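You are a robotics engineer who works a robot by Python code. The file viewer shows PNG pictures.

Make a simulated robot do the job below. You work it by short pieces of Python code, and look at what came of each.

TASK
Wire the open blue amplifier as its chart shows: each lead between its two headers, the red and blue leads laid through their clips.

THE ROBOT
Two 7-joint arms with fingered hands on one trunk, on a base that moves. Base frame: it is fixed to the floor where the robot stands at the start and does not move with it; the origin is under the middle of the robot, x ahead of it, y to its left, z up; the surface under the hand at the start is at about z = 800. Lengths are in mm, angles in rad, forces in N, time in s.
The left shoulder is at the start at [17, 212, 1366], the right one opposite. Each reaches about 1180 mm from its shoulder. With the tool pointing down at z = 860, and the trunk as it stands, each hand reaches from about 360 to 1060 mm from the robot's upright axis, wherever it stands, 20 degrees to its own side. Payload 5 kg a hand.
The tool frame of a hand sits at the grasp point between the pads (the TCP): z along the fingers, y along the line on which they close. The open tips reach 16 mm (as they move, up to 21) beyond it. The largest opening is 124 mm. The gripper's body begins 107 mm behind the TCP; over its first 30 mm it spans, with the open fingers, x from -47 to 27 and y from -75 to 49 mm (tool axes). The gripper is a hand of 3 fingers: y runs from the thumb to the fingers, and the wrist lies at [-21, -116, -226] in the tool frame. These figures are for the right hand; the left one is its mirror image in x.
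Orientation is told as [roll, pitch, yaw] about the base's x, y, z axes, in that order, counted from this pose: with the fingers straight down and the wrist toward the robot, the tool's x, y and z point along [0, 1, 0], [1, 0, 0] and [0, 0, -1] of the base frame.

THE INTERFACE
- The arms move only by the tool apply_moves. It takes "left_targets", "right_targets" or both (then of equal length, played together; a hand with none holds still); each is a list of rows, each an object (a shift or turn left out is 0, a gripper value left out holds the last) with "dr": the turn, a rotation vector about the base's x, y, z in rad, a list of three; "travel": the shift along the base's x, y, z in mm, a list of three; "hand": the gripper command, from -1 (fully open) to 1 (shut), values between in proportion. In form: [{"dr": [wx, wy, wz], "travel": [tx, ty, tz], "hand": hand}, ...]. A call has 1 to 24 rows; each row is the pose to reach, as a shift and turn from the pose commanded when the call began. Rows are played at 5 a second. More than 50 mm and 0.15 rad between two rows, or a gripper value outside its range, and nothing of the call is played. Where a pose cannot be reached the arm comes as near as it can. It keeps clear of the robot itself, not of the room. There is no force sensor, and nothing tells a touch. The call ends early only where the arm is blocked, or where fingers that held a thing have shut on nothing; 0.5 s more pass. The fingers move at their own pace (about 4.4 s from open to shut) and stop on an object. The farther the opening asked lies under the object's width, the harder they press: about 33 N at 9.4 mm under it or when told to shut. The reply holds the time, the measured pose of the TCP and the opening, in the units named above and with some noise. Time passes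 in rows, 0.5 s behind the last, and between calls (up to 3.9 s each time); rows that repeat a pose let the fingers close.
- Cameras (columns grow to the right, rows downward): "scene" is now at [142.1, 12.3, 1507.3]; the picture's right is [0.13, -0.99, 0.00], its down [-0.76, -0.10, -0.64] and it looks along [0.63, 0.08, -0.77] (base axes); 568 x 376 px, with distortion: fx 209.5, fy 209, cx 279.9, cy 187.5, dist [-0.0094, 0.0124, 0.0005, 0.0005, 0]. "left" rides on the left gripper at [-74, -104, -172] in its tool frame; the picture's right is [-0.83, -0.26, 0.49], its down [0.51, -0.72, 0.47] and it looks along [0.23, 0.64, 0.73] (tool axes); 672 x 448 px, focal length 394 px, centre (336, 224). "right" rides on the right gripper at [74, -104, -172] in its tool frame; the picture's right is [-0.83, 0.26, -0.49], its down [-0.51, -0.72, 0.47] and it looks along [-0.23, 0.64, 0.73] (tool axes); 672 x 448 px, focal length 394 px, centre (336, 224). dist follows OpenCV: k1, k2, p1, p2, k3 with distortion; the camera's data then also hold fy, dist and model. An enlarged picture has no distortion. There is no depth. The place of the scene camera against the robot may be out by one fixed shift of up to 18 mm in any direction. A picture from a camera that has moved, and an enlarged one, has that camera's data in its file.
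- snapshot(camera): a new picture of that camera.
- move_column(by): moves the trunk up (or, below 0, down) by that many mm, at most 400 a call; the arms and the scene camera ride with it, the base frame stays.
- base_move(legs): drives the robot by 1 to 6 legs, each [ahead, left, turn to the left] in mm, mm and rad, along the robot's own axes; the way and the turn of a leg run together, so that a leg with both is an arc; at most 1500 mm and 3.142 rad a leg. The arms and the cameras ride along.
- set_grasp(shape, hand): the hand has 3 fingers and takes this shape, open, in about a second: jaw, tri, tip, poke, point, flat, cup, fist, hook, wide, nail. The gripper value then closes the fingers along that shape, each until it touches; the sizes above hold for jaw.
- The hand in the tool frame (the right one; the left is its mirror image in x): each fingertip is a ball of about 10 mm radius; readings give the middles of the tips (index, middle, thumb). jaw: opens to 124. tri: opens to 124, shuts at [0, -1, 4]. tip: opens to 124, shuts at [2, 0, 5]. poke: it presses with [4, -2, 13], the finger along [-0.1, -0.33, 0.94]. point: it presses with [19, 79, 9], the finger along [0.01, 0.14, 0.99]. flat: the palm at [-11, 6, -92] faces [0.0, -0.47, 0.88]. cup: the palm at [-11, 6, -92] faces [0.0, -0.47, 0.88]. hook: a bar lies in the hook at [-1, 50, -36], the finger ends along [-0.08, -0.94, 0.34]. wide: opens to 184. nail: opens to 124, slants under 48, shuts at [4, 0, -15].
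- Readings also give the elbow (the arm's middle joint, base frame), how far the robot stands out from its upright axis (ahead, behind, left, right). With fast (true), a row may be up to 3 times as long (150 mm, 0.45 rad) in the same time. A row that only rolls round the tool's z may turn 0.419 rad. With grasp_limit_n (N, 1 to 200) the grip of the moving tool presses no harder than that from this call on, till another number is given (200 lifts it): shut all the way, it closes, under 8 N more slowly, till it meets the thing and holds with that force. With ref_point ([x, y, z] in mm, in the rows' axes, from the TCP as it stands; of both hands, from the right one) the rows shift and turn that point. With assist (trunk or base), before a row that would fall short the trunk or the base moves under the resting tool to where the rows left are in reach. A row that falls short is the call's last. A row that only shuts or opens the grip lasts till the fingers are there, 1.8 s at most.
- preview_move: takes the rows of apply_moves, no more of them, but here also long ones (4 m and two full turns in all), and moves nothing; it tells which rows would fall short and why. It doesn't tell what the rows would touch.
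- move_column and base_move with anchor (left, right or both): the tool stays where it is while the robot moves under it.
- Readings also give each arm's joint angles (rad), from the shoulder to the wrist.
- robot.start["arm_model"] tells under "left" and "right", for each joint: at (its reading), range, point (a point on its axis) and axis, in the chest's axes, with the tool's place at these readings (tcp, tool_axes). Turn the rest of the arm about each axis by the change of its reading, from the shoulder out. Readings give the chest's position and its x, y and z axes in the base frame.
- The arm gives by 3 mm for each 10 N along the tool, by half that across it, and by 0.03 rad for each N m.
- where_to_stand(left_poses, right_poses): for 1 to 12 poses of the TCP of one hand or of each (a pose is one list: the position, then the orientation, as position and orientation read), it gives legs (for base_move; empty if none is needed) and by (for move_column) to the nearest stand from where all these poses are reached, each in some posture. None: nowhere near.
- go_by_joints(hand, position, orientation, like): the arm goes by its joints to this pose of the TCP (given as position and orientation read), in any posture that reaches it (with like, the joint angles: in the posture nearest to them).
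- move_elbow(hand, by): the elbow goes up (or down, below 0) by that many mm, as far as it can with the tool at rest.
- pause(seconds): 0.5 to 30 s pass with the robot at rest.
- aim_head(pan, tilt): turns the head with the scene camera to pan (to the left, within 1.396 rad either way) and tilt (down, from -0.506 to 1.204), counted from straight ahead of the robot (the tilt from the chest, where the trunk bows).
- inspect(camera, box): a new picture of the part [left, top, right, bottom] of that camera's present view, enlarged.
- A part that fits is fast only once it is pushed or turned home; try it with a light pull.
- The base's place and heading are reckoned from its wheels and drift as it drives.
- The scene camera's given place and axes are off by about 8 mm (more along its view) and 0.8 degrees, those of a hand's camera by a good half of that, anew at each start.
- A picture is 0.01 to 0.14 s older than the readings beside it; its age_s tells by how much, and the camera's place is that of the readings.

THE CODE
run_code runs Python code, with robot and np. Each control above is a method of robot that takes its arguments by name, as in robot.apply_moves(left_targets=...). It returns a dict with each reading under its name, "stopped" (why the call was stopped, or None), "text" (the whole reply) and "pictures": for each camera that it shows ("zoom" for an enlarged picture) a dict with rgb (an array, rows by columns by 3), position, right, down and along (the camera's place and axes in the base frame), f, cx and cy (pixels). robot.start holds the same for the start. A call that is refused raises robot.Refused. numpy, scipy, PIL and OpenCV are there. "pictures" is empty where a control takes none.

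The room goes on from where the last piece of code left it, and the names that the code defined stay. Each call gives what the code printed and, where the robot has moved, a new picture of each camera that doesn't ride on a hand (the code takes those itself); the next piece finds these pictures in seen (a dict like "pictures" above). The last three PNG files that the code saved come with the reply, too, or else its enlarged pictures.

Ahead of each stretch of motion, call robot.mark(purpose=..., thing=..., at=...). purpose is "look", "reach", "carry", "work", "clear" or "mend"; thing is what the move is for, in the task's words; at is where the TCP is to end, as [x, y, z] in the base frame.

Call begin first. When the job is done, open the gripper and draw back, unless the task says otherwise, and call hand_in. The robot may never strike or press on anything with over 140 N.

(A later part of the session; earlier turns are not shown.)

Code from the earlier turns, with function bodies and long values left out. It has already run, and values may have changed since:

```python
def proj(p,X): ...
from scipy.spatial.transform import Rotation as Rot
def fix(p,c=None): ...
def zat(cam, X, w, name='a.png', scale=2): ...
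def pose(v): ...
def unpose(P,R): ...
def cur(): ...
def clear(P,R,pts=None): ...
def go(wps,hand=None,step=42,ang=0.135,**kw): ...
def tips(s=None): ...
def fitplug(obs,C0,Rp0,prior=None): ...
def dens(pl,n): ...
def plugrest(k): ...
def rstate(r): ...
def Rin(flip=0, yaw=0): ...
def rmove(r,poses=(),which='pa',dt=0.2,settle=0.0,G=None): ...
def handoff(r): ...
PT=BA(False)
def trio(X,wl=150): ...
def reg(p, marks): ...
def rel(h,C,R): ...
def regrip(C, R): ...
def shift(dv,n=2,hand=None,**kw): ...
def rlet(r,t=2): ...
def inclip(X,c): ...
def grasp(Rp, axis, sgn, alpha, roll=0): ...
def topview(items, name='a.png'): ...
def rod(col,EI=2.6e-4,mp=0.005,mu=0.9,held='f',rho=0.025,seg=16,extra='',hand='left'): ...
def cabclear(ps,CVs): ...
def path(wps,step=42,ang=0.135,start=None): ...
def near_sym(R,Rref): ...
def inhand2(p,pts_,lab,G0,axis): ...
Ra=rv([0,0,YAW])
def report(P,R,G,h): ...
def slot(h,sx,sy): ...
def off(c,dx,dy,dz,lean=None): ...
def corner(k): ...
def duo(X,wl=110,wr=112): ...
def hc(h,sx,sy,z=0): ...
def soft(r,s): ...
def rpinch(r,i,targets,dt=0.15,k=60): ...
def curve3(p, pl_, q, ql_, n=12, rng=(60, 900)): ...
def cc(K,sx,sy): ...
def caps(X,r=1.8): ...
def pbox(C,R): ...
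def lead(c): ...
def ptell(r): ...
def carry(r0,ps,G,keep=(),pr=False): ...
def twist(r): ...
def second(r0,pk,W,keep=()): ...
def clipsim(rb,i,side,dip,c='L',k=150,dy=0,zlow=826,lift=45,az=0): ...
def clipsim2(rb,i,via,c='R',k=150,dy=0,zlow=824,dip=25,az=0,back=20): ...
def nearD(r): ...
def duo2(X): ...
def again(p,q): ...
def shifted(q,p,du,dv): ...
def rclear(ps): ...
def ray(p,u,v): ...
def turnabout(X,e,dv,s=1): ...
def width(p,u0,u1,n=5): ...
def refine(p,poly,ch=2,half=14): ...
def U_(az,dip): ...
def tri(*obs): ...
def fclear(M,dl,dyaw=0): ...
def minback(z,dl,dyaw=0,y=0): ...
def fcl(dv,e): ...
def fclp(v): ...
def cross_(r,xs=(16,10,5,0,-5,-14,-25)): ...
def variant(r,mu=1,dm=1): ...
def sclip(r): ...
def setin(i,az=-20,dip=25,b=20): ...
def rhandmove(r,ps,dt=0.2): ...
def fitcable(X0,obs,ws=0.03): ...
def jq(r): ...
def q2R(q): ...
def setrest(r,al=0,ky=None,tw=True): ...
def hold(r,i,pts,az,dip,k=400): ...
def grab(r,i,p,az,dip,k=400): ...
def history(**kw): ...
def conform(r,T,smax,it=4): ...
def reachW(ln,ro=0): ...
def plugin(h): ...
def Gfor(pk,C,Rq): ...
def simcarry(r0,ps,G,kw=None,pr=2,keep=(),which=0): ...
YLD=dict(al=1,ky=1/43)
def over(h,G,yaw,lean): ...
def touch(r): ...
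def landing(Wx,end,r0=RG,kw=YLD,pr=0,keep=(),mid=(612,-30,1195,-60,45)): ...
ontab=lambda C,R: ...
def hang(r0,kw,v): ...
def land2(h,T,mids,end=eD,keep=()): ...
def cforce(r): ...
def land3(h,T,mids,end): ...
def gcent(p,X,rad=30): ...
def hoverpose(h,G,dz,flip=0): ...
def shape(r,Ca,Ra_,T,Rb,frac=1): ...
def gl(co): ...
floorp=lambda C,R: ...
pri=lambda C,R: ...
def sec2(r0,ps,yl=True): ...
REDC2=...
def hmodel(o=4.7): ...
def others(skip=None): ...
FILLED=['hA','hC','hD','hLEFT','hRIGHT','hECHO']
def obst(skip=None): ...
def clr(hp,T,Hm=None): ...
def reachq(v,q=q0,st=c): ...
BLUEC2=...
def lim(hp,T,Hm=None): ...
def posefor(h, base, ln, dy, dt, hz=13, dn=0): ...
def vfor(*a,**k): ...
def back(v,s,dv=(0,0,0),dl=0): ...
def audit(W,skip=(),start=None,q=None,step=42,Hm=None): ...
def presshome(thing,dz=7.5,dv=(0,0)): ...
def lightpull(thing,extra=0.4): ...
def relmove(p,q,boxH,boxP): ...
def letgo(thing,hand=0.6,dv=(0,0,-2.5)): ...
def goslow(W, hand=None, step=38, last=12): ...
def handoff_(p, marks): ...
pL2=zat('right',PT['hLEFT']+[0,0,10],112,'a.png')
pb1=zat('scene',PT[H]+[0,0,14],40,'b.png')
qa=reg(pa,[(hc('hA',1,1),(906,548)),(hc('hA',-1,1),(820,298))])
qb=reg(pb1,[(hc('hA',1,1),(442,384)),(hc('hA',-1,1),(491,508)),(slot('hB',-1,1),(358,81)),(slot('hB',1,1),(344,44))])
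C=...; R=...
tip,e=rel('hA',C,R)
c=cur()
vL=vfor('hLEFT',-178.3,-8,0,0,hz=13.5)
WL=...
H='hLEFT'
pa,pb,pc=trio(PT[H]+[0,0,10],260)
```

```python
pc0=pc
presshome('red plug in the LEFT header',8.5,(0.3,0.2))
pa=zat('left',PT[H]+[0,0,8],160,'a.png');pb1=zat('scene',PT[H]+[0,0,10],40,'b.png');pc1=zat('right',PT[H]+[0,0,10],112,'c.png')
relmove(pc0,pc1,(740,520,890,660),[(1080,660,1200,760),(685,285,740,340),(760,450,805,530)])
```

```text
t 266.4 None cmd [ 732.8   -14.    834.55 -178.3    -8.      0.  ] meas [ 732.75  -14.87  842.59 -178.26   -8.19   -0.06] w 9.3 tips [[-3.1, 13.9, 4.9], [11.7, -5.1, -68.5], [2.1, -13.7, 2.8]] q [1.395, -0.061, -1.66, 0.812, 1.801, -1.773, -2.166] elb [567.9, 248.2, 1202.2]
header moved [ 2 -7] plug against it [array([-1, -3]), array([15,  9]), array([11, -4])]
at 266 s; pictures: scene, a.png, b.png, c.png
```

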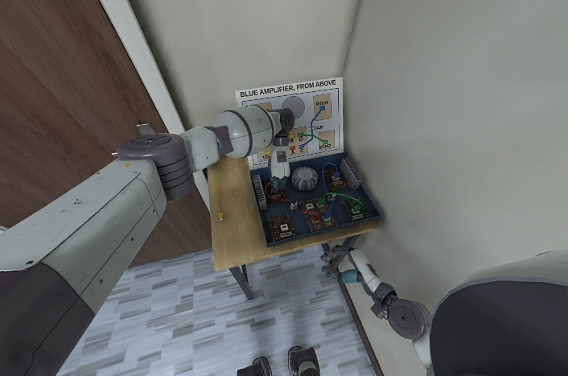

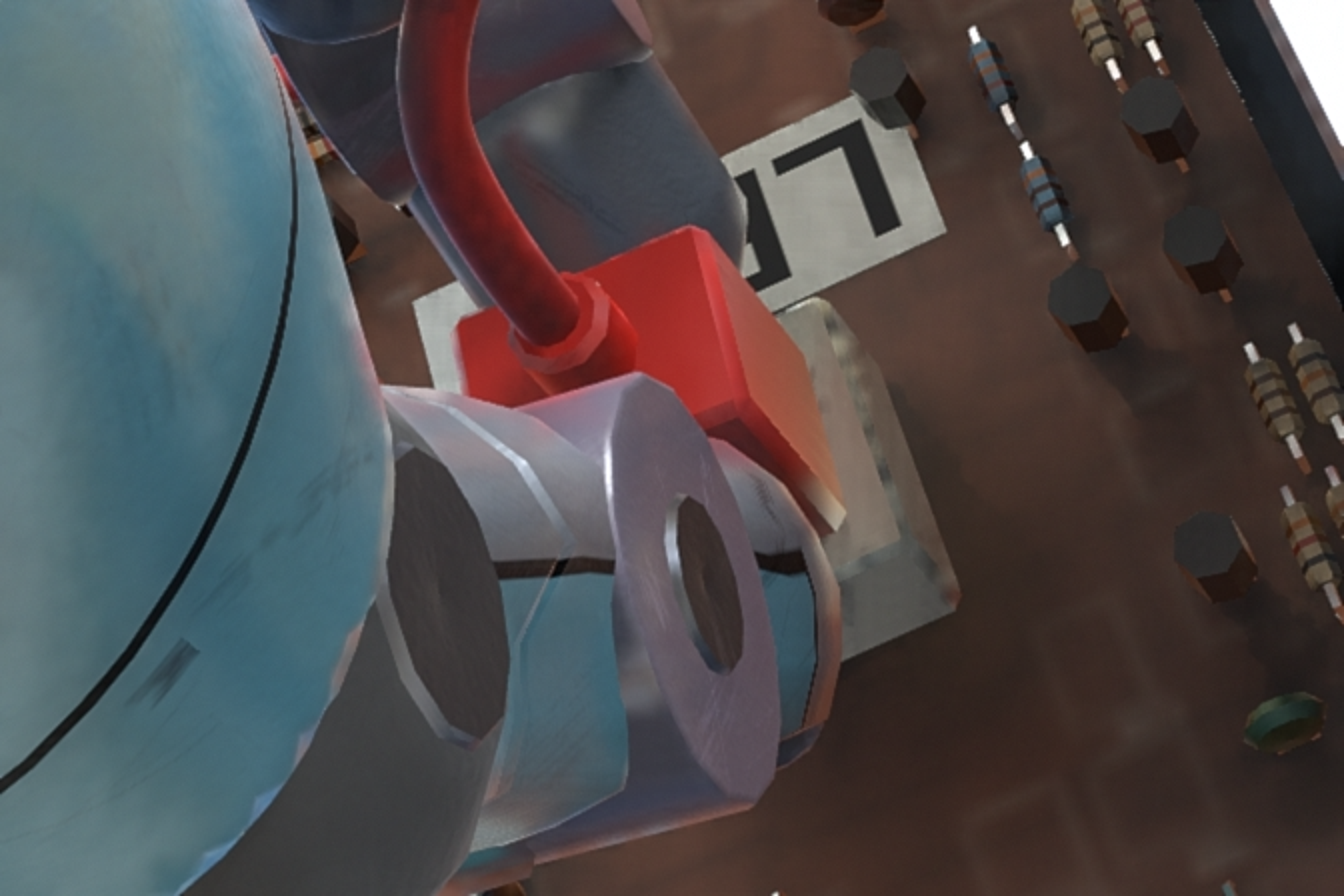

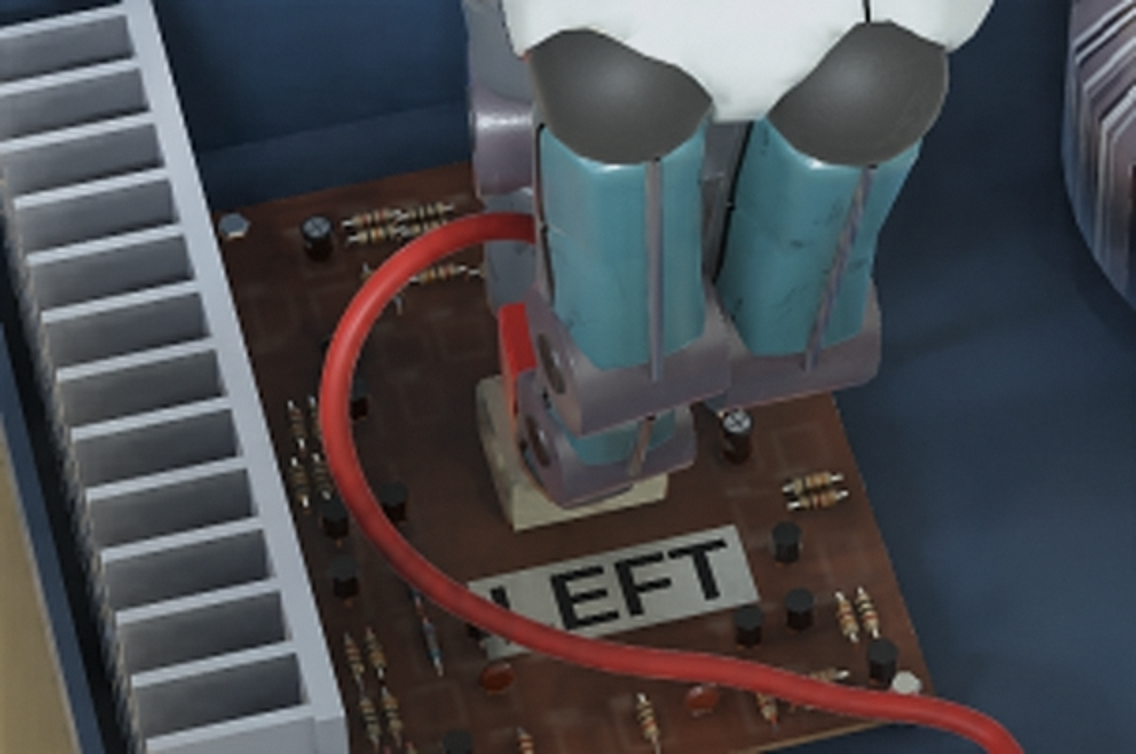

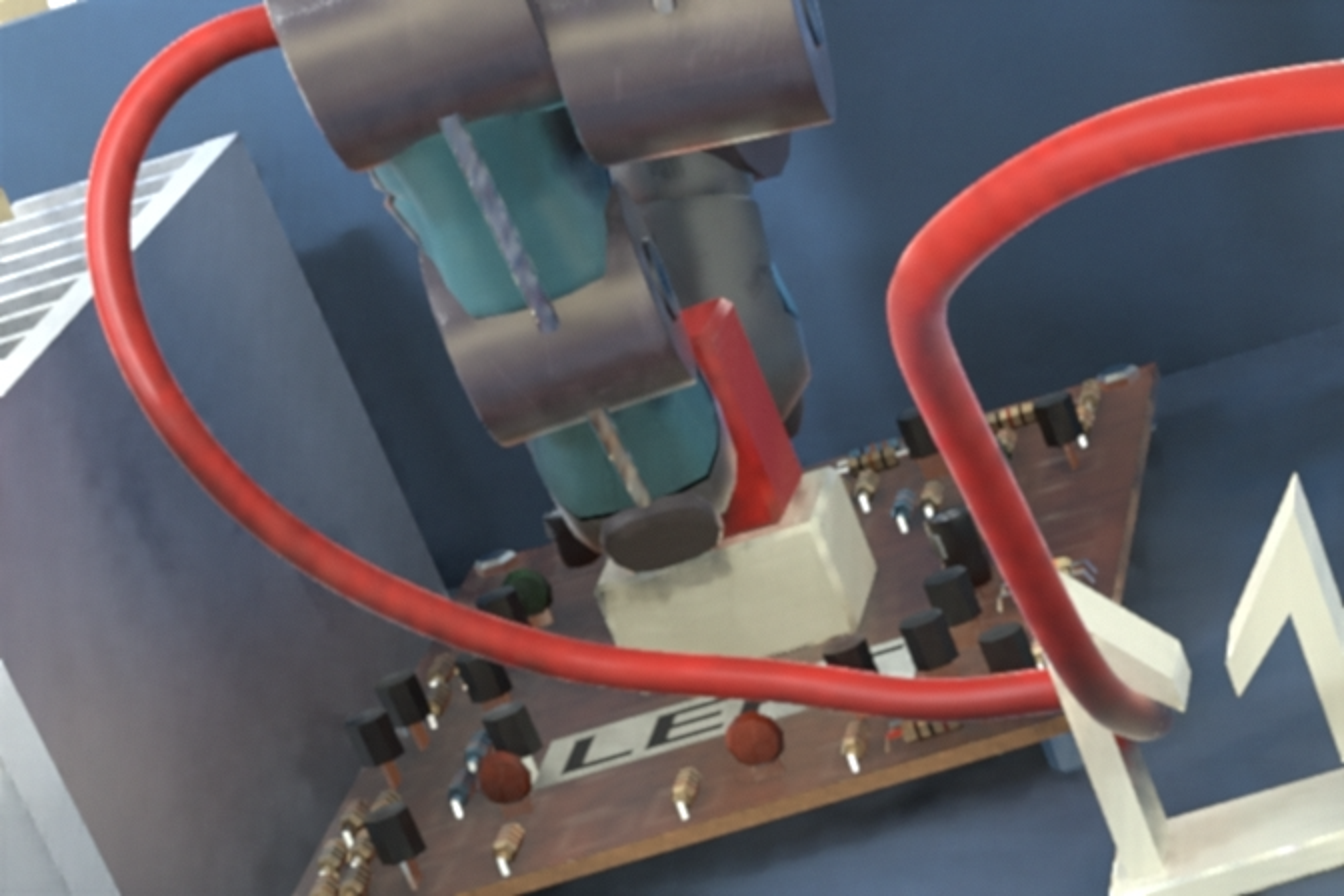

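```python
qa=reg(pa,[(hc(H,1,1),(907,543)),(hc(H,-1,1),(822,293))])
qc=reg(pc1,[(hc(H,-1,1),(593,591)),(hc(H,-1,-1),(817,518)),(hc(H,1,-1),(835,465))])
C,R=fitplug([(qa,{'-++':(740,404),'+++':(848,520),'-+-':(698,222),'---':(452,322),'++-':(805,350)}),(qc,{'--+':(729,294),'+-+':(806,476),'+--':(783,524)})],PT[H]+[0,0,10.3],Rin(0));tip,e=rel(H,C,R)
if tip[2]<-7.6 and np.abs(e[:2]).max()<2.2:
    lightpull('red plug in the LEFT header',-0.5)
    pc2=zat('right',PT[H]+[0,0,10],112,'b.png');BH=(740,510,890,650);BP=[(1080,660,1200,760),(700,285,755,340)];relmove(pc1,pc2,BH,BP)
    letgo('red plug in the LEFT header',0.66)
    pc3=zat('right',PT[H]+[0,0,10],112,'c.png');relmove(pc1,pc3,BH,BP)
    pa=zat('scene',np.array([800,170,800.]),130,'a.png')
```

```text
left reg [ 0.93  0.03  0.22 -0.17  0.57 -0.36] res [ 0.68 -0.97 -0.53  1.03]
right reg [-0.34  0.42  0.28 -0.78 -0.43  0.12] res [ 1.14 -1.91 -1.45  2.15  0.21 -0.12]
fit rms mm 0.16 max 0.33
tongue tip from slot [ 0.27  0.25 -8.08] centre [-0.13  0.14  9.92] turn xyz [ 0.41 -1.27 -3.48]
t 267.0 None cmd [ 732.77  -14.44  842.09 -178.3    -8.      0.  ] meas [ 732.95  -14.67  842.79 -178.19   -8.19    0.  ] w 9.3 tips [[-3.1, 13.9, 4.9], [12.3, -3.1, -70.0], [2.1, -13.7, 2.8]] q [1.398, -0.056, -1.656, 0.824, 1.799, -1.775, -2.157] elb [568.5, 246.3, 1198.7]
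header moved [-2 -2] plug against it [array([0, 2]), array([-1,  0])]
t 268.7 None cmd [ 732.77  -14.44  839.59 -178.3    -8.      0.  ] meas [ 732.65  -15.18  841.59 -178.19   -8.08    0.  ] w 22.1 tips [[-1.8, 19.0, 4.7], [11.8, -5.0, -60.9], [0.2, -22.5, 4.0]] q [1.395, -0.058, -1.656, 0.819, 1.796, -1.773, -2.162] elb [568.4, 251.1, 1197.6]
header moved [0 8] plug against it [array([0, 3]), array([0, 0])]
at 269 s; pictures: scene, b.png, c.png, a.png
```

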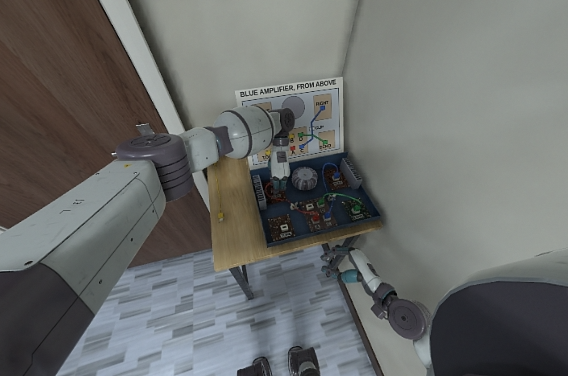

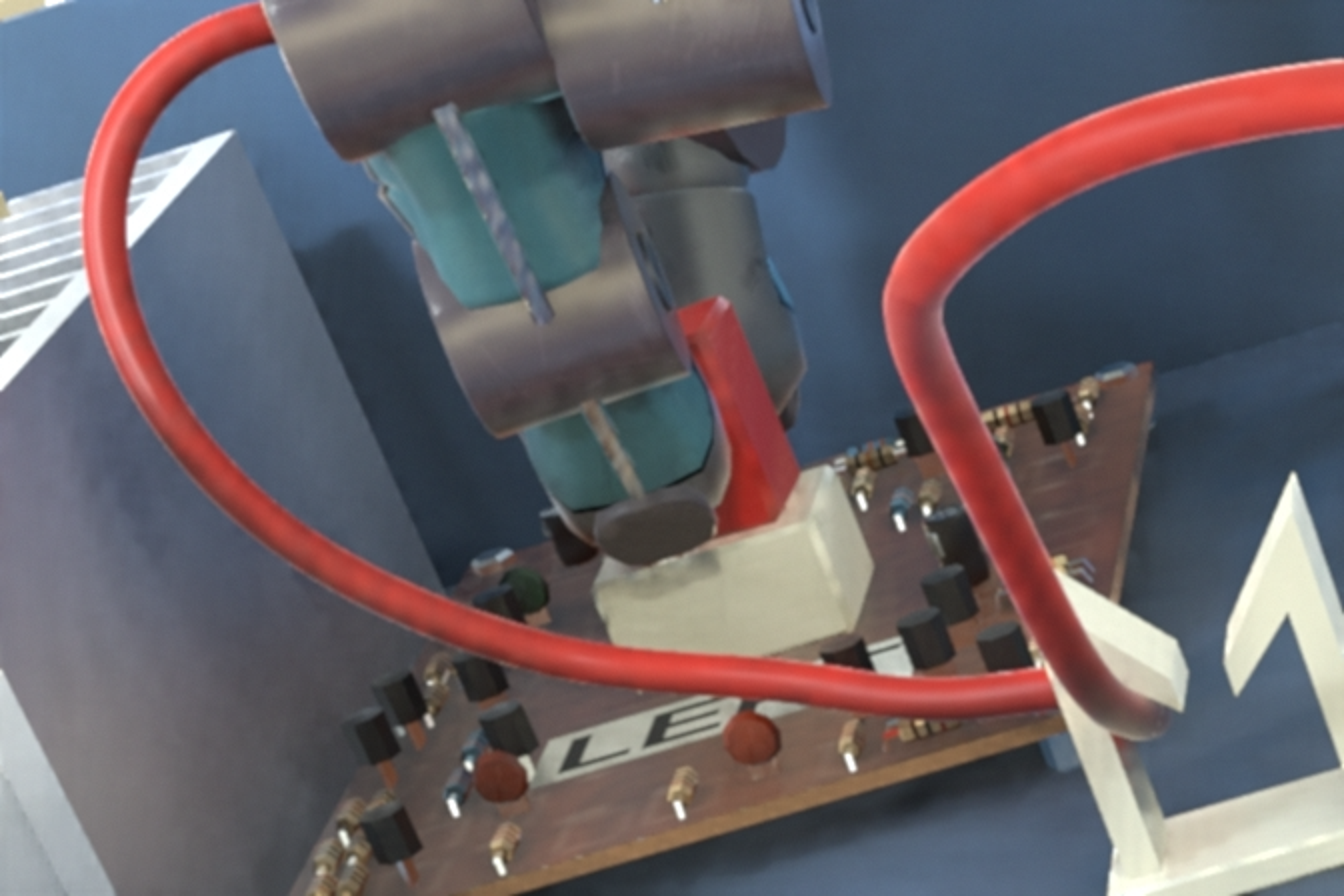

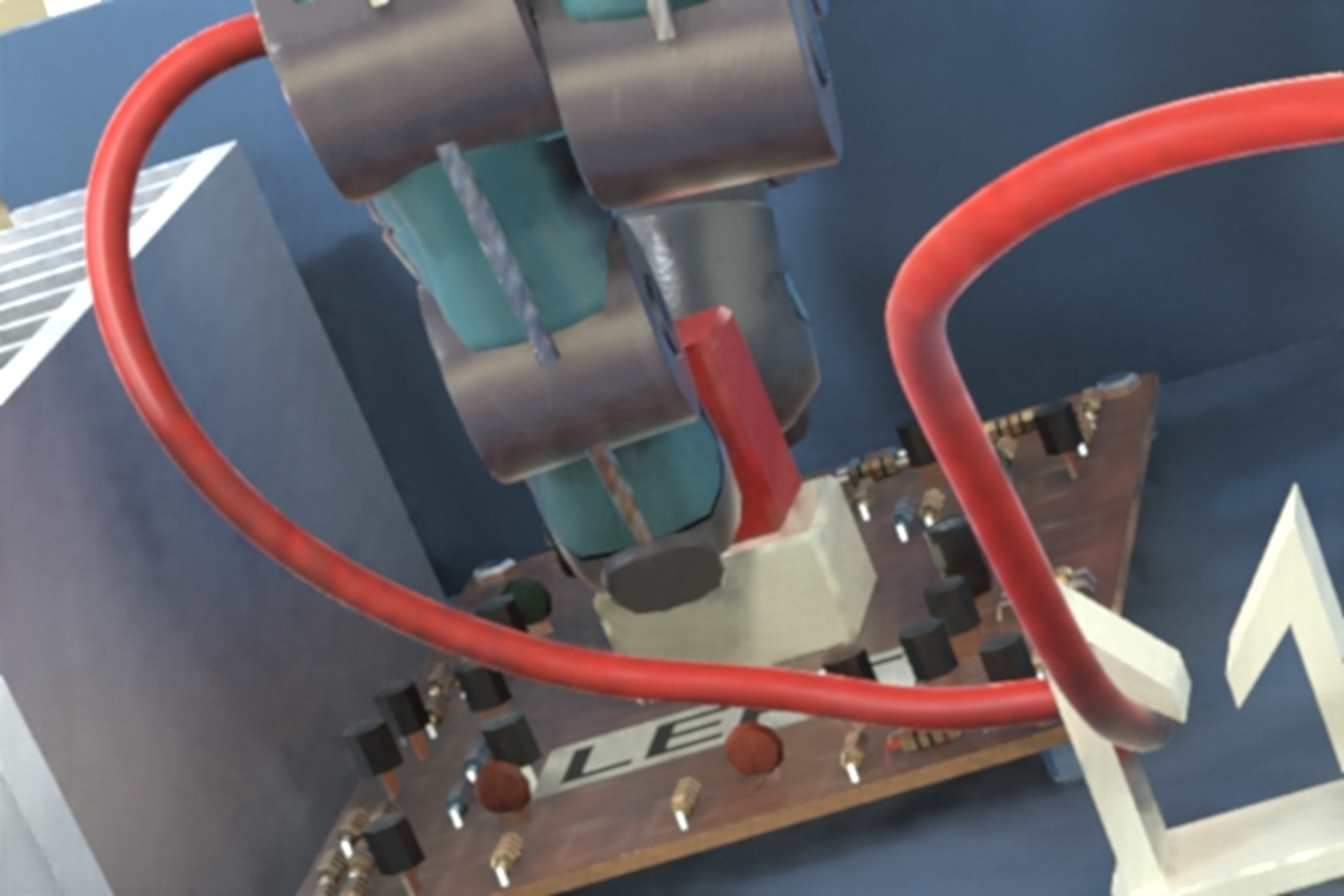

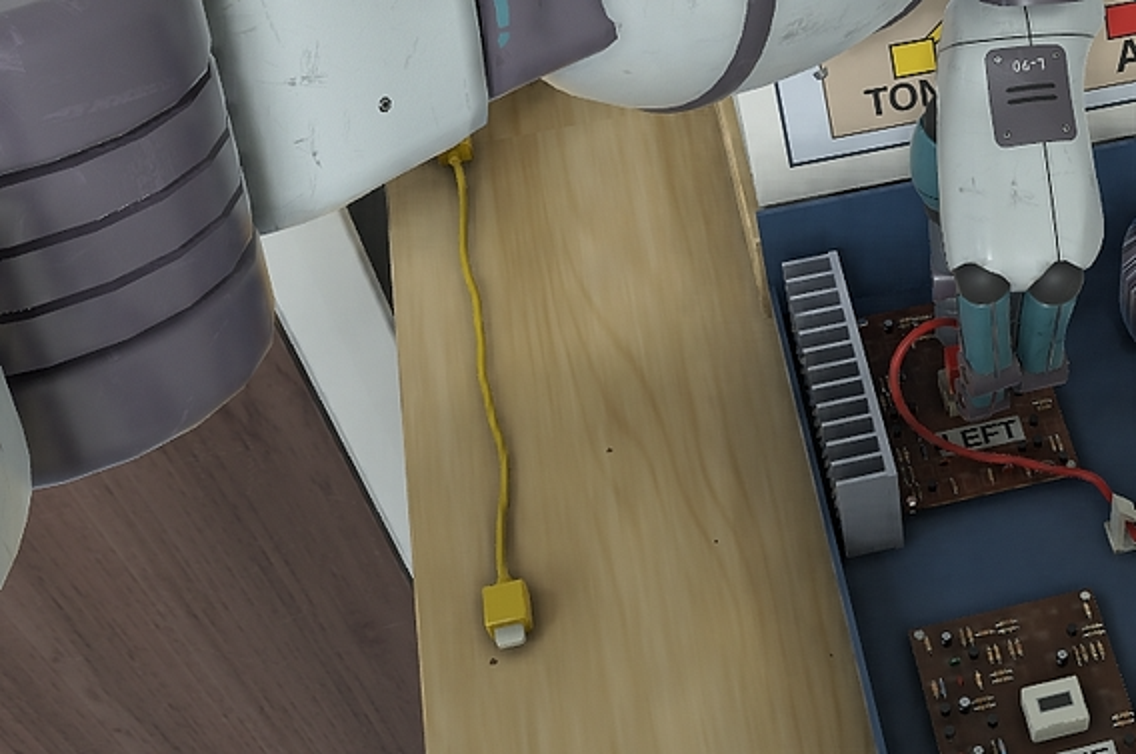

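```python
EXALL=caps(REDC2[::3])+caps(BLUEC2[::3])+''.join(plugin(h) for h in FILLED)
Cn,Rn=plugrest('Yn');Cf,Rf=plugrest('Yf');print(Cn,Rn,Cf,Rf)
RY=rod('Y',2.8e-4,0.005,0.9,'n',extra=EXALL);rmove(RY,settle=1);print(RY['n'],rstate(RY)[0][[0,-1]],ptell(RY),RY['d'].body('pa').xpos,RY['d'].body('pa').xmat.reshape(3,3))
hdn=np.degrees(np.arctan2(-Rn[1,0],-Rn[0,0]));print(hdn)
pkN=np.r_[Cn+Rn@[-2,0,4],-90+hdn,-47,0];GN=Gfor(pkN,Cn,Rn)
for fl in(0,1): print(fl,hoverpose('hTONE',GN,26,fl))
print(clear(*pose(pkN)))
```

```text
[672.73 206.6  806.37] [[-1.    0.02  0.  ]
 [-0.02 -1.    0.  ]
 [ 0.    0.    1.  ]] [970.62 214.57 806.37] [[ 1.   -0.03  0.  ]
 [ 0.03  1.    0.  ]
 [ 0.    0.    1.  ]]
17 [[686.73 206.92 806.36]
 [956.34 214.13 806.17]] free plug [970. 215. 807.] head 2 pitch 3 roll -0 tw 0 [0.67 0.21 0.81] [[-1.    0.02  0.  ]
 [-0.02 -1.    0.  ]
 [ 0.    0.    1.  ]]
1.2999999999999885
0 [566.09 -14.2  857.48  91.72  43.    -0.  ]
1 [558.1  -14.44 857.48 -88.28  43.    -0.  ]
[(1, 'table', 5), (87, 'frame', 18)]
at 269 s; pictures: none, as the robot has not moved
```

```python
hT=hoverpose('hTONE',GN,26,1);eT=hoverpose('hTONE',GN,10,1)
WsY={'a':[pkN+[-2,-2,25,0,2,0],[640,140,875,-88,-15,0],[590,50,890,-88,25,0],hT+[0,4,16,0,-2,0],hT],
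     'b':[pkN+[-2,-2,25,0,2,0],[620,160,870,-88,-15,0],[565,70,890,-88,25,0],hT+[0,4,16,0,-2,0],hT]}
OUT={}
for k,W_ in WsY.items():
  for mu in (0.9,0.5):
    for kw in (YLD,None):
        ps=path(W_+[eT],step=32,start=pkN);r_,its=simcarry(variant(RY,mu),ps,GN,kw,pr=0,keep=(4,8));X=rstate(r_)[0]
        print(k,mu,bool(kw),len(ps),ptell(r_),touch(r_),'top',X[X[:,2].argmax()].round());OUT[k,mu,bool(kw)]=(r_,its)
topview(OUT['a',0.9,True][1],'a.png')
```

```text
a 0.9 True 14 free plug [767. 107. 812.] head 33 pitch -33 roll -9 tw -15 [40, 164] top [613.   8. 898.]
a 0.9 False 14 free plug [761. 106. 812.] head 35 pitch -33 roll -14 tw -10 [40, 164] top [609.   7. 903.]
a 0.5 True 14 free plug [763. 104. 812.] head 34 pitch -33 roll -14 tw -10 [40, 164] top [610.   7. 902.]
a 0.5 False 14 free plug [760. 102. 813.] head 33 pitch -34 roll -17 tw -8 [41, 164] top [607.   7. 905.]
b 0.9 True 14 free plug [756. 123. 811.] head 44 pitch -30 roll -1 tw -19 [43, 164] top [612.   9. 898.]
b 0.9 False 14 free plug [751. 120. 811.] head 43 pitch -31 roll -6 tw -16 [45, 164] top [608.   8. 903.]
b 0.5 True 14 free plug [753. 119. 811.] head 45 pitch -31 roll -4 tw -15 [42, 164] top [610.   7. 901.]
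b 0.5 False 14 free plug [750. 116. 811.] head 43 pitch -32 roll -7 tw -14 [44, 164] top [607.   7. 905.]
at 269 s; pictures: a.png
```

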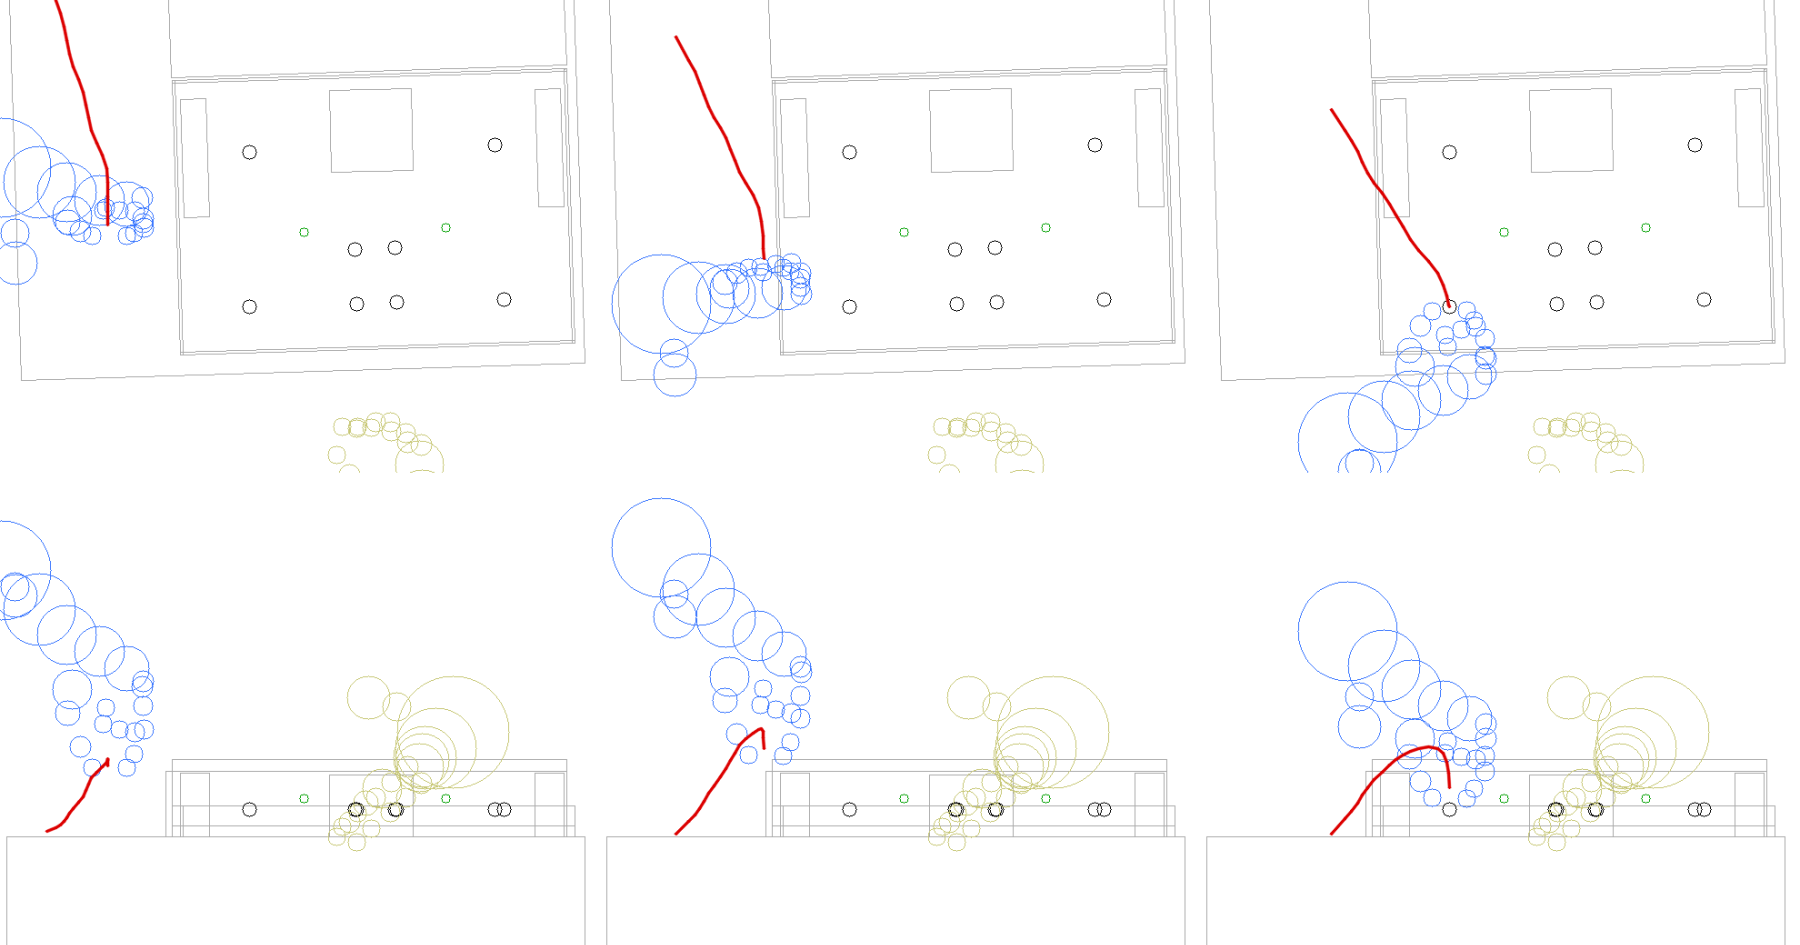

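```python
WsY={'c':[pkN+[-6,0,22,0,2,0],[600,190,858,-88,-15,0],[548,115,878,-88,20,0],[550,35,882,-88,37,0],hT+[-1,4,14,0,-1,0],hT],
     'd':[pkN+[-6,0,22,0,2,0],[590,198,855,-88,-15,0],[528,140,872,-88,18,0],[535,45,882,-88,37,0],hT+[-2,4,14,0,-1,0],hT]}
for k,W_ in WsY.items():
  for mu in (0.9,0.5):
    for kw in (YLD,None):
        ps=path(W_+[eT],step=32,start=pkN);r_,its=simcarry(variant(RY,mu),ps,GN,kw,pr=0,keep=(5,10));X=rstate(r_)[0];Xd=dens(X,200)
        print(k,mu,bool(kw),len(ps),ptell(r_),touch(r_),'top',X[X[:,2].argmax()].round(),'at x=660',Xd[np.abs(Xd[:,0]-660).argmin()].round());OUT[k,mu,bool(kw)]=(r_,its)
topview(OUT['c',0.9,True][1],'a.png')
```

```text
c 0.9 True 15 free plug [745. 138. 810.] head 52 pitch -27 roll -0 tw -20 [49, 164] top [612.  10. 897.] at x=660 [660.  52. 877.]
c 0.9 False 15 free plug [738. 137. 813.] head 47 pitch -31 roll -19 tw -11 [59, 164] top [604.  13. 904.] at x=660 [660.  64. 879.]
c 0.5 True 15 free plug [742. 135. 810.] head 53 pitch -30 roll -0 tw -18 [48, 164] top [610.   9. 900.] at x=660 [660.  50. 882.]
c 0.5 False 15 free plug [737. 133. 812.] head 48 pitch -33 roll -13 tw -14 [57, 164] top [604.  11. 905.] at x=660 [660.  60. 882.]
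d 0.9 True 15 free plug [734. 150. 810.] head 57 pitch -26 roll -0 tw -21 [55, 164] top [611.  12. 897.] at x=660 [660.  59. 874.]
d 0.9 False 15 free plug [725. 150. 814.] head 48 pitch -32 roll -34 tw -5 [61, 164] top [600.  17. 905.] at x=660 [660.  83. 871.]
d 0.5 True 15 free plug [731. 146. 810.] head 59 pitch -30 roll -0 tw -19 [55, 164] top [609.  11. 900.] at x=660 [660.  58. 879.]
d 0.5 False 15 free plug [725. 146. 814.] head 50 pitch -35 roll -29 tw -7 [61, 164] top [600.  15. 906.] at x=660 [660.  79. 876.]
at 269 s; pictures: a.png
```

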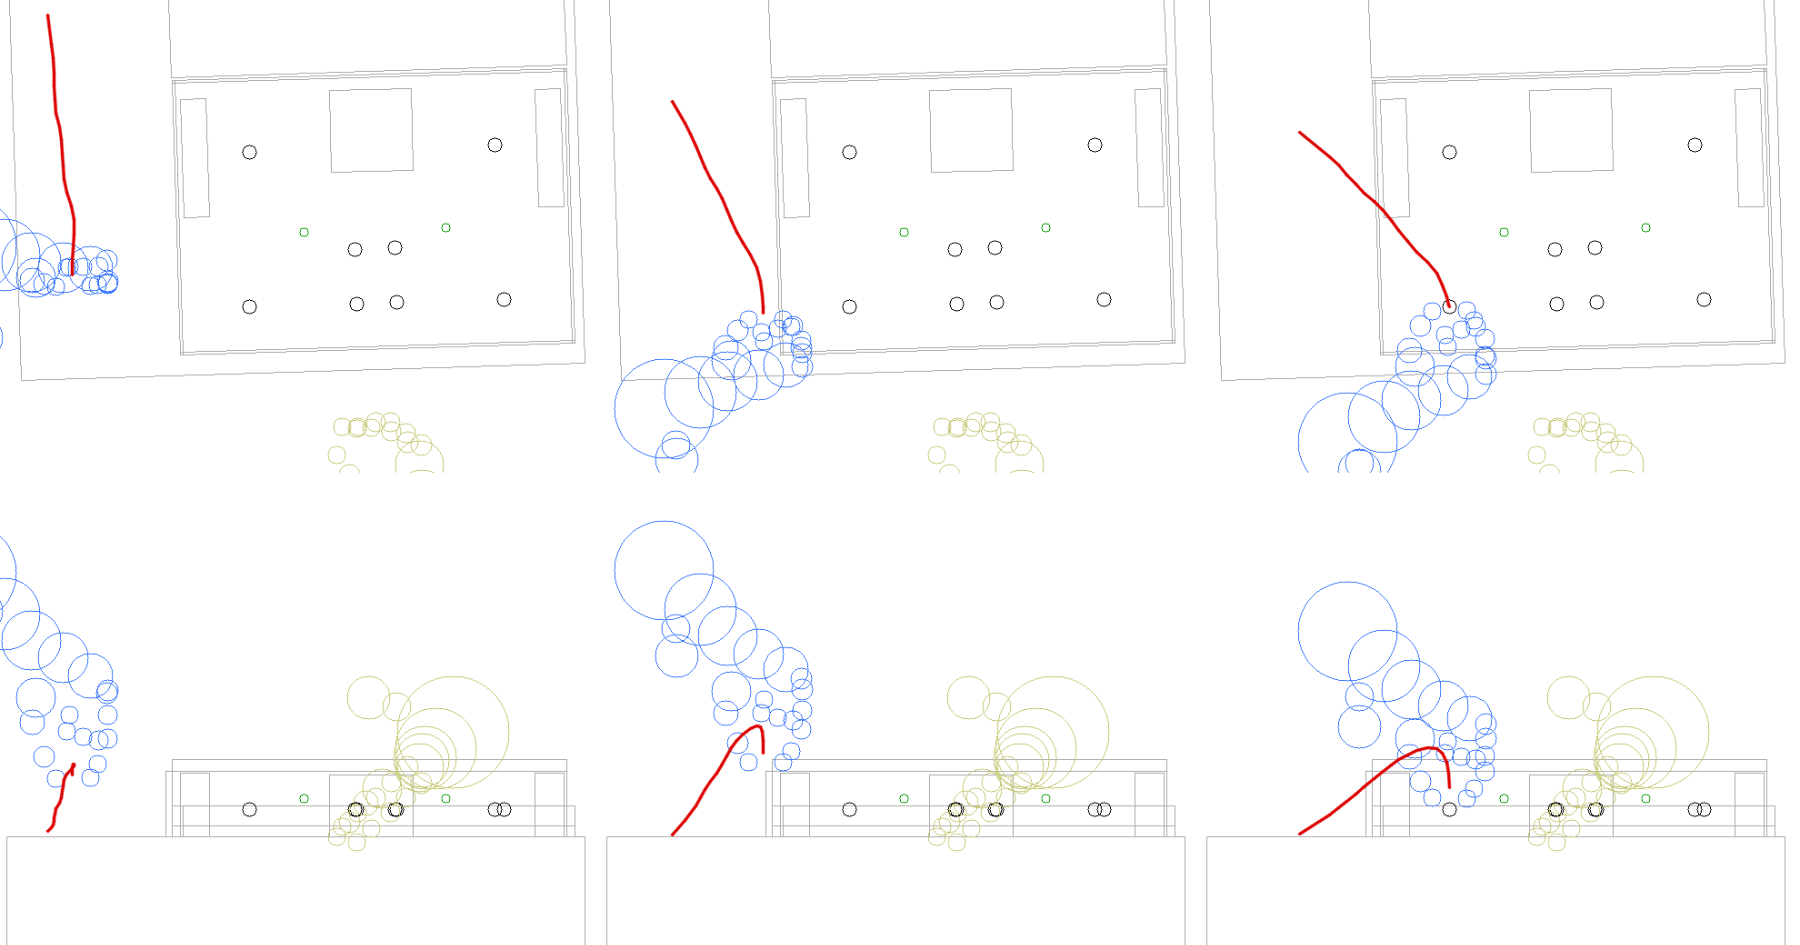

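```python
def pickfor(C,R,t=-4,n=2.5,rel_=45):
    # P-type pinch on a plug in any attitude
    P,Rh=pose([t,0,n,-90,rel_,0]);return unpose(C+R@P,R@Rh)
for key in [('c',0.9,True),('d',0.9,True),('c',0.9,False)]:
    r0_=OUT[key][0];handoff(r0_);rmove(r0_,settle=1);X,C,R=rstate(r0_);pk2=pickfor(C,R);G=Gfor(pk2,C,R);hB_=hoverpose('hB',G,26)
    W2=[pk2+[-3,-2,30,0,-2,0],[695,95,905,-55,0,0],[655,0,925,-75,-22,0],[634,-105,900,-87,-40,0],hB_+[1,2,16,0,0,0],hB_,hoverpose('hB',G,10)]
    ps=path(W2,step=32,start=pk2);r_,F,cf=sec2(r0_,ps,key[2]);X=rstate(r_)[0]
    print(key,pk2.round(),len(ps),max(F),touch(r_),cf,X[::3].round().tolist(),twist(r_))
c=cur()
hovN=pkN+[8,0,27,0,0,0]
WN=[c+[0,-6,25,0,0,0],[726,-24,900,-175,-6,0],[705,40,930,-150,-8,0],[688,140,905,-112,-25,0],[684,198,868,-91,-43,0],hovN]
audit(WN,Hm=hmodel(2.5),step=42)
```

```text
('c', 0.9, True) [743. 136. 814. -38.  18.  -0.] 14 (0, 164) [56, 76] [0, None] [[562.0, -14.0, 853.0], [567.0, -22.0, 900.0], [587.0, -36.0, 941.0], [613.0, -72.0, 954.0], [629.0, -106.0, 928.0], [628.0, -127.0, 885.0]] 127
('d', 0.9, True) [732. 148. 814. -33.  19.  -0.] 15 (0, 164) [56, 76] [0, None] [[562.0, -14.0, 853.0], [567.0, -22.0, 900.0], [588.0, -36.0, 940.0], [614.0, -72.0, 954.0], [630.0, -106.0, 928.0], [628.0, -127.0, 885.0]] 127
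('c', 0.9, False) [736. 136. 817. -29.  11. -17.] 15 (0, 164) [56, 76] [0, None] [[562.0, -14.0, 853.0], [561.0, -24.0, 900.0], [575.0, -41.0, 942.0], [601.0, -77.0, 955.0], [623.0, -109.0, 929.0], [627.0, -128.0, 885.0]] 124
red 8.9 at 0 / 56 [9, 10, 11, 14, 20, 22, 23, 26, 31, 38, 42, 46, 50, 55, 60, 65, 70, 72, 76, 81, 87, 94, 102, 109, 116, 123, 127, 130]
blue 171.8 at 1 / 56 [172, 172, 174, 176, 176, 180, 188, 197, 206, 216, 224, 233, 241, 249, 257, 264, 272, 280, 288, 297, 306, 316, 326, 335, 344, 353, 358, 361]
green 139.4 at 1 / 56 [140, 140, 140, 141, 141, 145, 153, 162, 172, 183, 192, 200, 209, 218, 226, 235, 244, 252, 261, 270, 280, 290, 299, 309, 320, 330, 336, 338]
parts 4.5 at 0 / 56 [4, 8, 18, 30, 41, 52, 59, 66, 74, 83, 88, 93, 97, 102, 107, 112, 117, 119, 122, 126, 131, 136, 142, 149, 156, 161, 162, 163]
boxes 25.0 at 0 / 56 [25, 32, 36, 44, 54, 54, 51, 48, 48, 50, 51, 50, 49, 47, 46, 47, 49, 52, 57, 64, 69, 75, 80, 77, 70, 60, 48, 34]
right hand 270 rows 15
2 [ 715    0  921 -164   -7    0] [ 1.44  0.12 -1.55  1.12  1.9  -1.71 -1.82] [ 578  335 1223] err 0.0 [(49, 'sinkL', 5), (70, 'chart', 18)]
5 [ 700   61  928 -142  -10    0] [ 1.42  0.33 -1.51  1.31  1.94 -1.55 -1.48] [ 561  431 1217] err 0.0 [(49, 'sinkL', 0), (80, 'chart', 18)]
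8 [ 691  115  914 -121  -19    0] [ 1.39  0.44 -1.51  1.34  1.99 -1.48 -1.2 ] [ 540  483 1209] err 0.0 [(50, 'sinkL', 0), (77, 'wallL', 0)]
11 [ 686  165  895 -103  -32    0] [ 1.34  0.52 -1.5   1.27  2.09 -1.45 -0.99] [ 518  519 1194] err 0.0 [(77, 'sinkL', 12), (85, 'table', 5)]
14 [683 207 837 -89 -47   0] [ 1.23  0.51 -1.5   1.02  2.24 -1.51 -0.93] [ 501  512 1153] err 0.0 [(28, 'table', 5), (79, 'frame', 18)]
at 269 s; pictures: none, as the robot has not moved
```

```python
robot.mark(purpose='reach',thing='near plug of the yellow lead',at=[float(v) for v in pose(pkN)[0]])
n=len(path(WN))
go(WN,hand=[None]*4+[0.55]*(n-4))
pa,pb,pc=trio(Cn)
```

```text
t 272.2 None cmd [682.73 206.65 837.37 -88.7  -47.     0.  ] meas [681.41 207.2  839.89 -88.76 -47.44  -0.17] w 27.1 tips [[-2.2, 23.0, 5.8], [12.8, -4.8, -57.1], [0.0, -23.8, 3.7]] q [1.248, 0.513, -1.527, 1.033, 2.265, -1.504, -0.935] elb [504.5, 515.4, 1160.0]
at 272 s; pictures: scene, a.png, b.png, c.png
```

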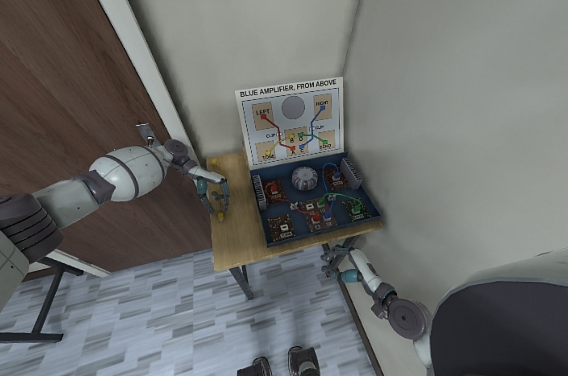

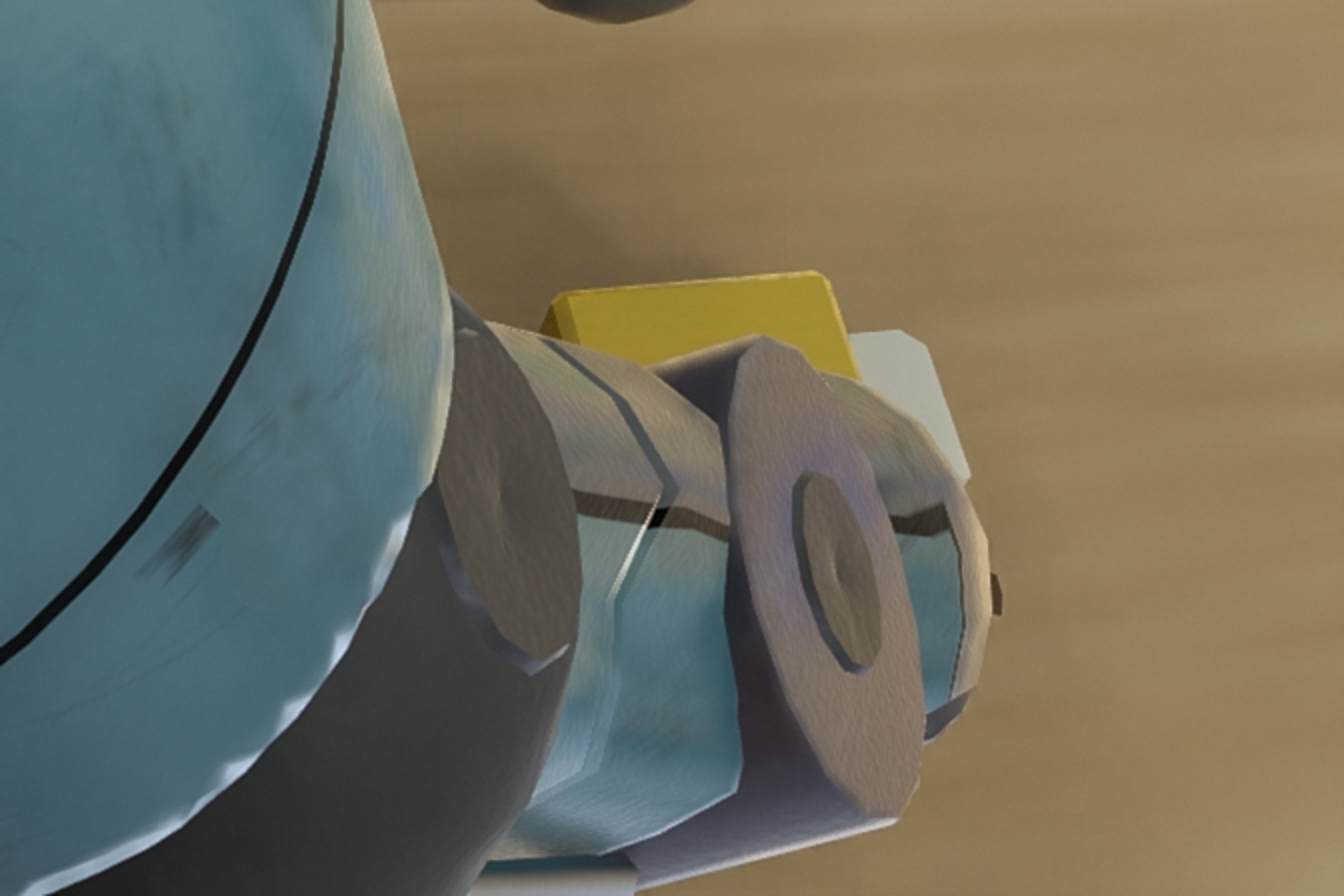

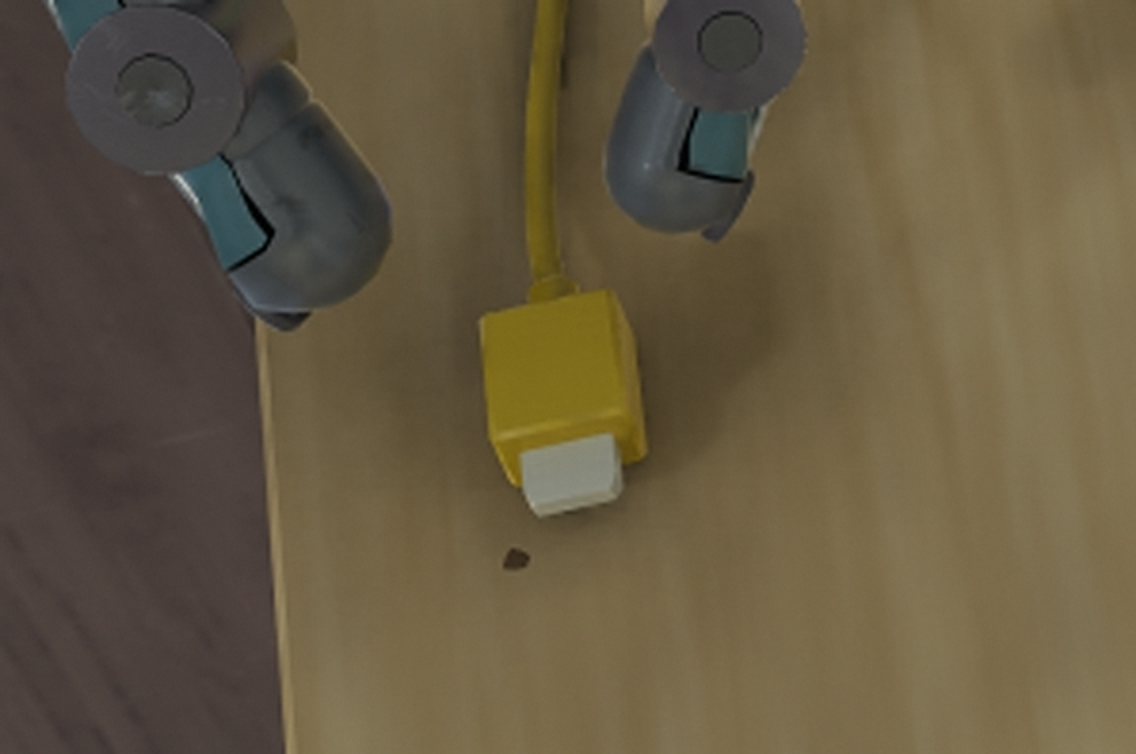

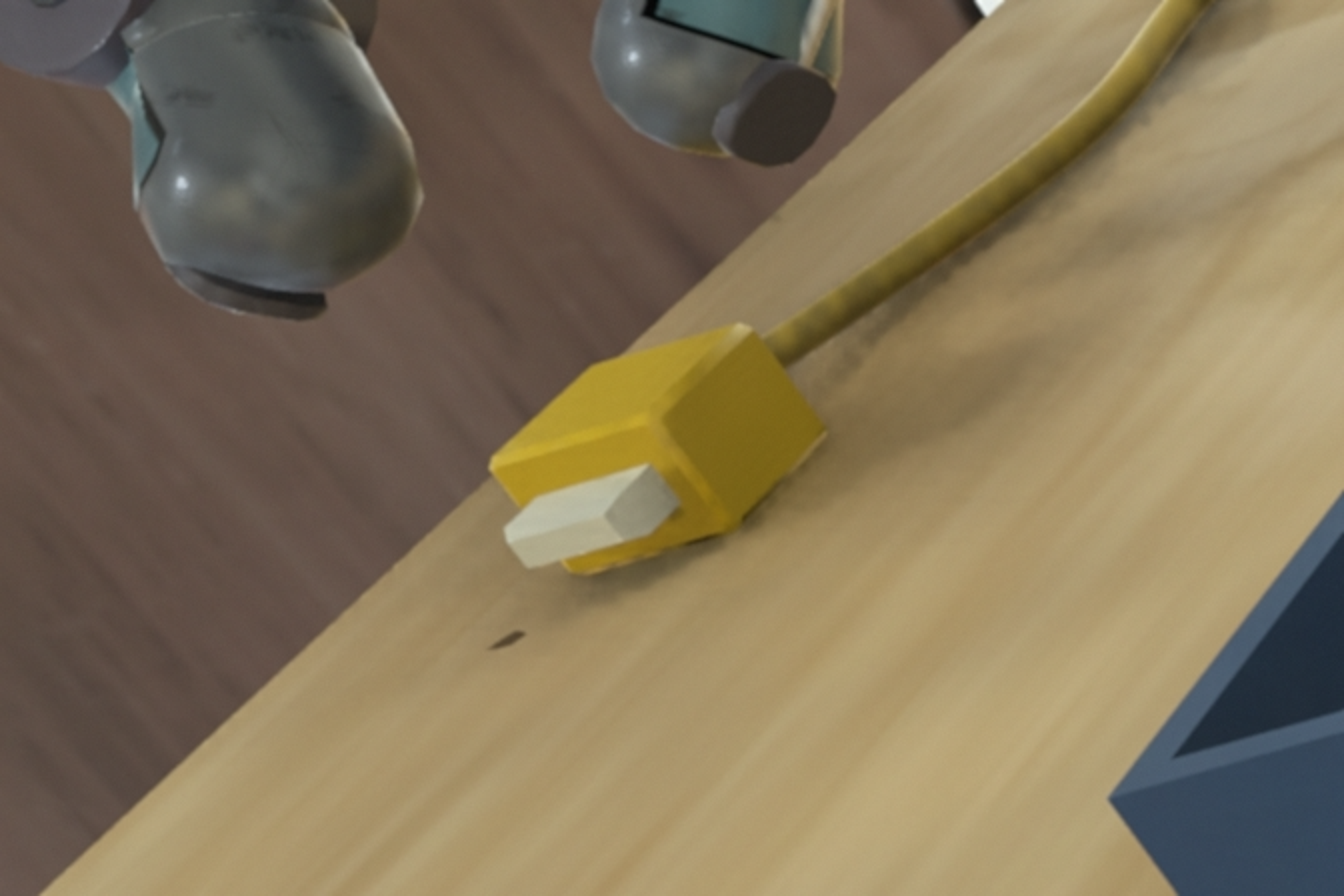

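```python
ob_b={'+++':(628,411),'+-+':(490,438),'-++':(613,288),'--+':(478,316),'++-':(648,459)}
ob_c={'+++':(655,420),'+-+':(487,463),'-++':(743,320),'--+':(590,364),'++-':(733,533),'+--':(573,578),'-+-':(829,432)}
ob_a={'+++':(824,269),'-++':(557,292)}
for obs in ([(fix(pb),ob_b)],[(fix(pc),ob_c)],[(fix(pa),ob_a)]):
    C,R=fitplug(obs,Cn,Rn,ontab);print(C,Rot.from_matrix(R).as_euler('ZYX',degrees=True))
print(tips(),[proj(fix(pb),t)*2 for t in tips()[[0,2]]],[proj(fix(pc),t)*2 for t in tips()[[0,2]]])
print(tri((fix(pb),(670,166)),(fix(pc),(690,55))),tri((fix(pb),(312,232)),(fix(pc),(275,165))))
C,R=fitplug([(fix(pb),ob_b),(fix(pc),ob_c)],Cn,Rn);print(C,Rot.from_matrix(R).as_euler('ZYX',degrees=True))
```

```text
fit rms mm 0.19 max 0.37
[671.61 207.89 806.66] [-178.31    0.04   -0.16]
fit rms mm 0.27 max 0.63
[672.55 208.21 804.85] [-178.19    0.68   -0.55]
fit rms mm 0.02 max 0.05
[670.6  206.38 806.44] [-178.57   -0.04    0.  ]
[[680.19 184.16 839.94]
 [735.99 213.36 871.38]
 [682.11 231.02 839.65]] [array([686.08, 169.1 ]), array([322.72, 227.92])] [array([698.83,  41.54]), array([278.51, 159.71])]
(array([681.69, 186.66, 838.67]), [0.28, 0.28]) (array([682.44, 232.44, 838.99]), [0.33, 0.33])
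fit rms mm 0.26 max 0.69
[672.78 208.36 804.82] [-178.19    1.05   -1.  ]
at 272 s; pictures: none, as the robot has not moved
```

```python
pkN=np.array([675.6,205.7,807.5,-88.3,-47,0.])
go([pkN+[2,0,12,0,0,0],pkN],hand=[0.55,0.58,0.6,0.6],step=11)
pa,pb,pc=trio(Cn)
print((tips()-[671,206.5,806.4])@Rn)
```

```text
t 273.0 None cmd [675.6 205.7 807.5 -88.3 -47.   -0. ] meas [676.52 206.07 811.98 -88.06 -47.21  -0.  ] w 26.1 tips [[-1.8, 22.3, 5.9], [12.8, -4.8, -57.1], [-2.2, -23.5, 4.3]] q [1.213, 0.492, -1.52, 0.993, 2.244, -1.492, -0.965] elb [500.0, 506.8, 1143.3]
[[ -4.19  22.88   5.21]
 [-60.03  -4.85  37.29]
 [ -4.58 -22.93   6.59]]
at 273 s; pictures: scene, a.png, b.png, c.png
```

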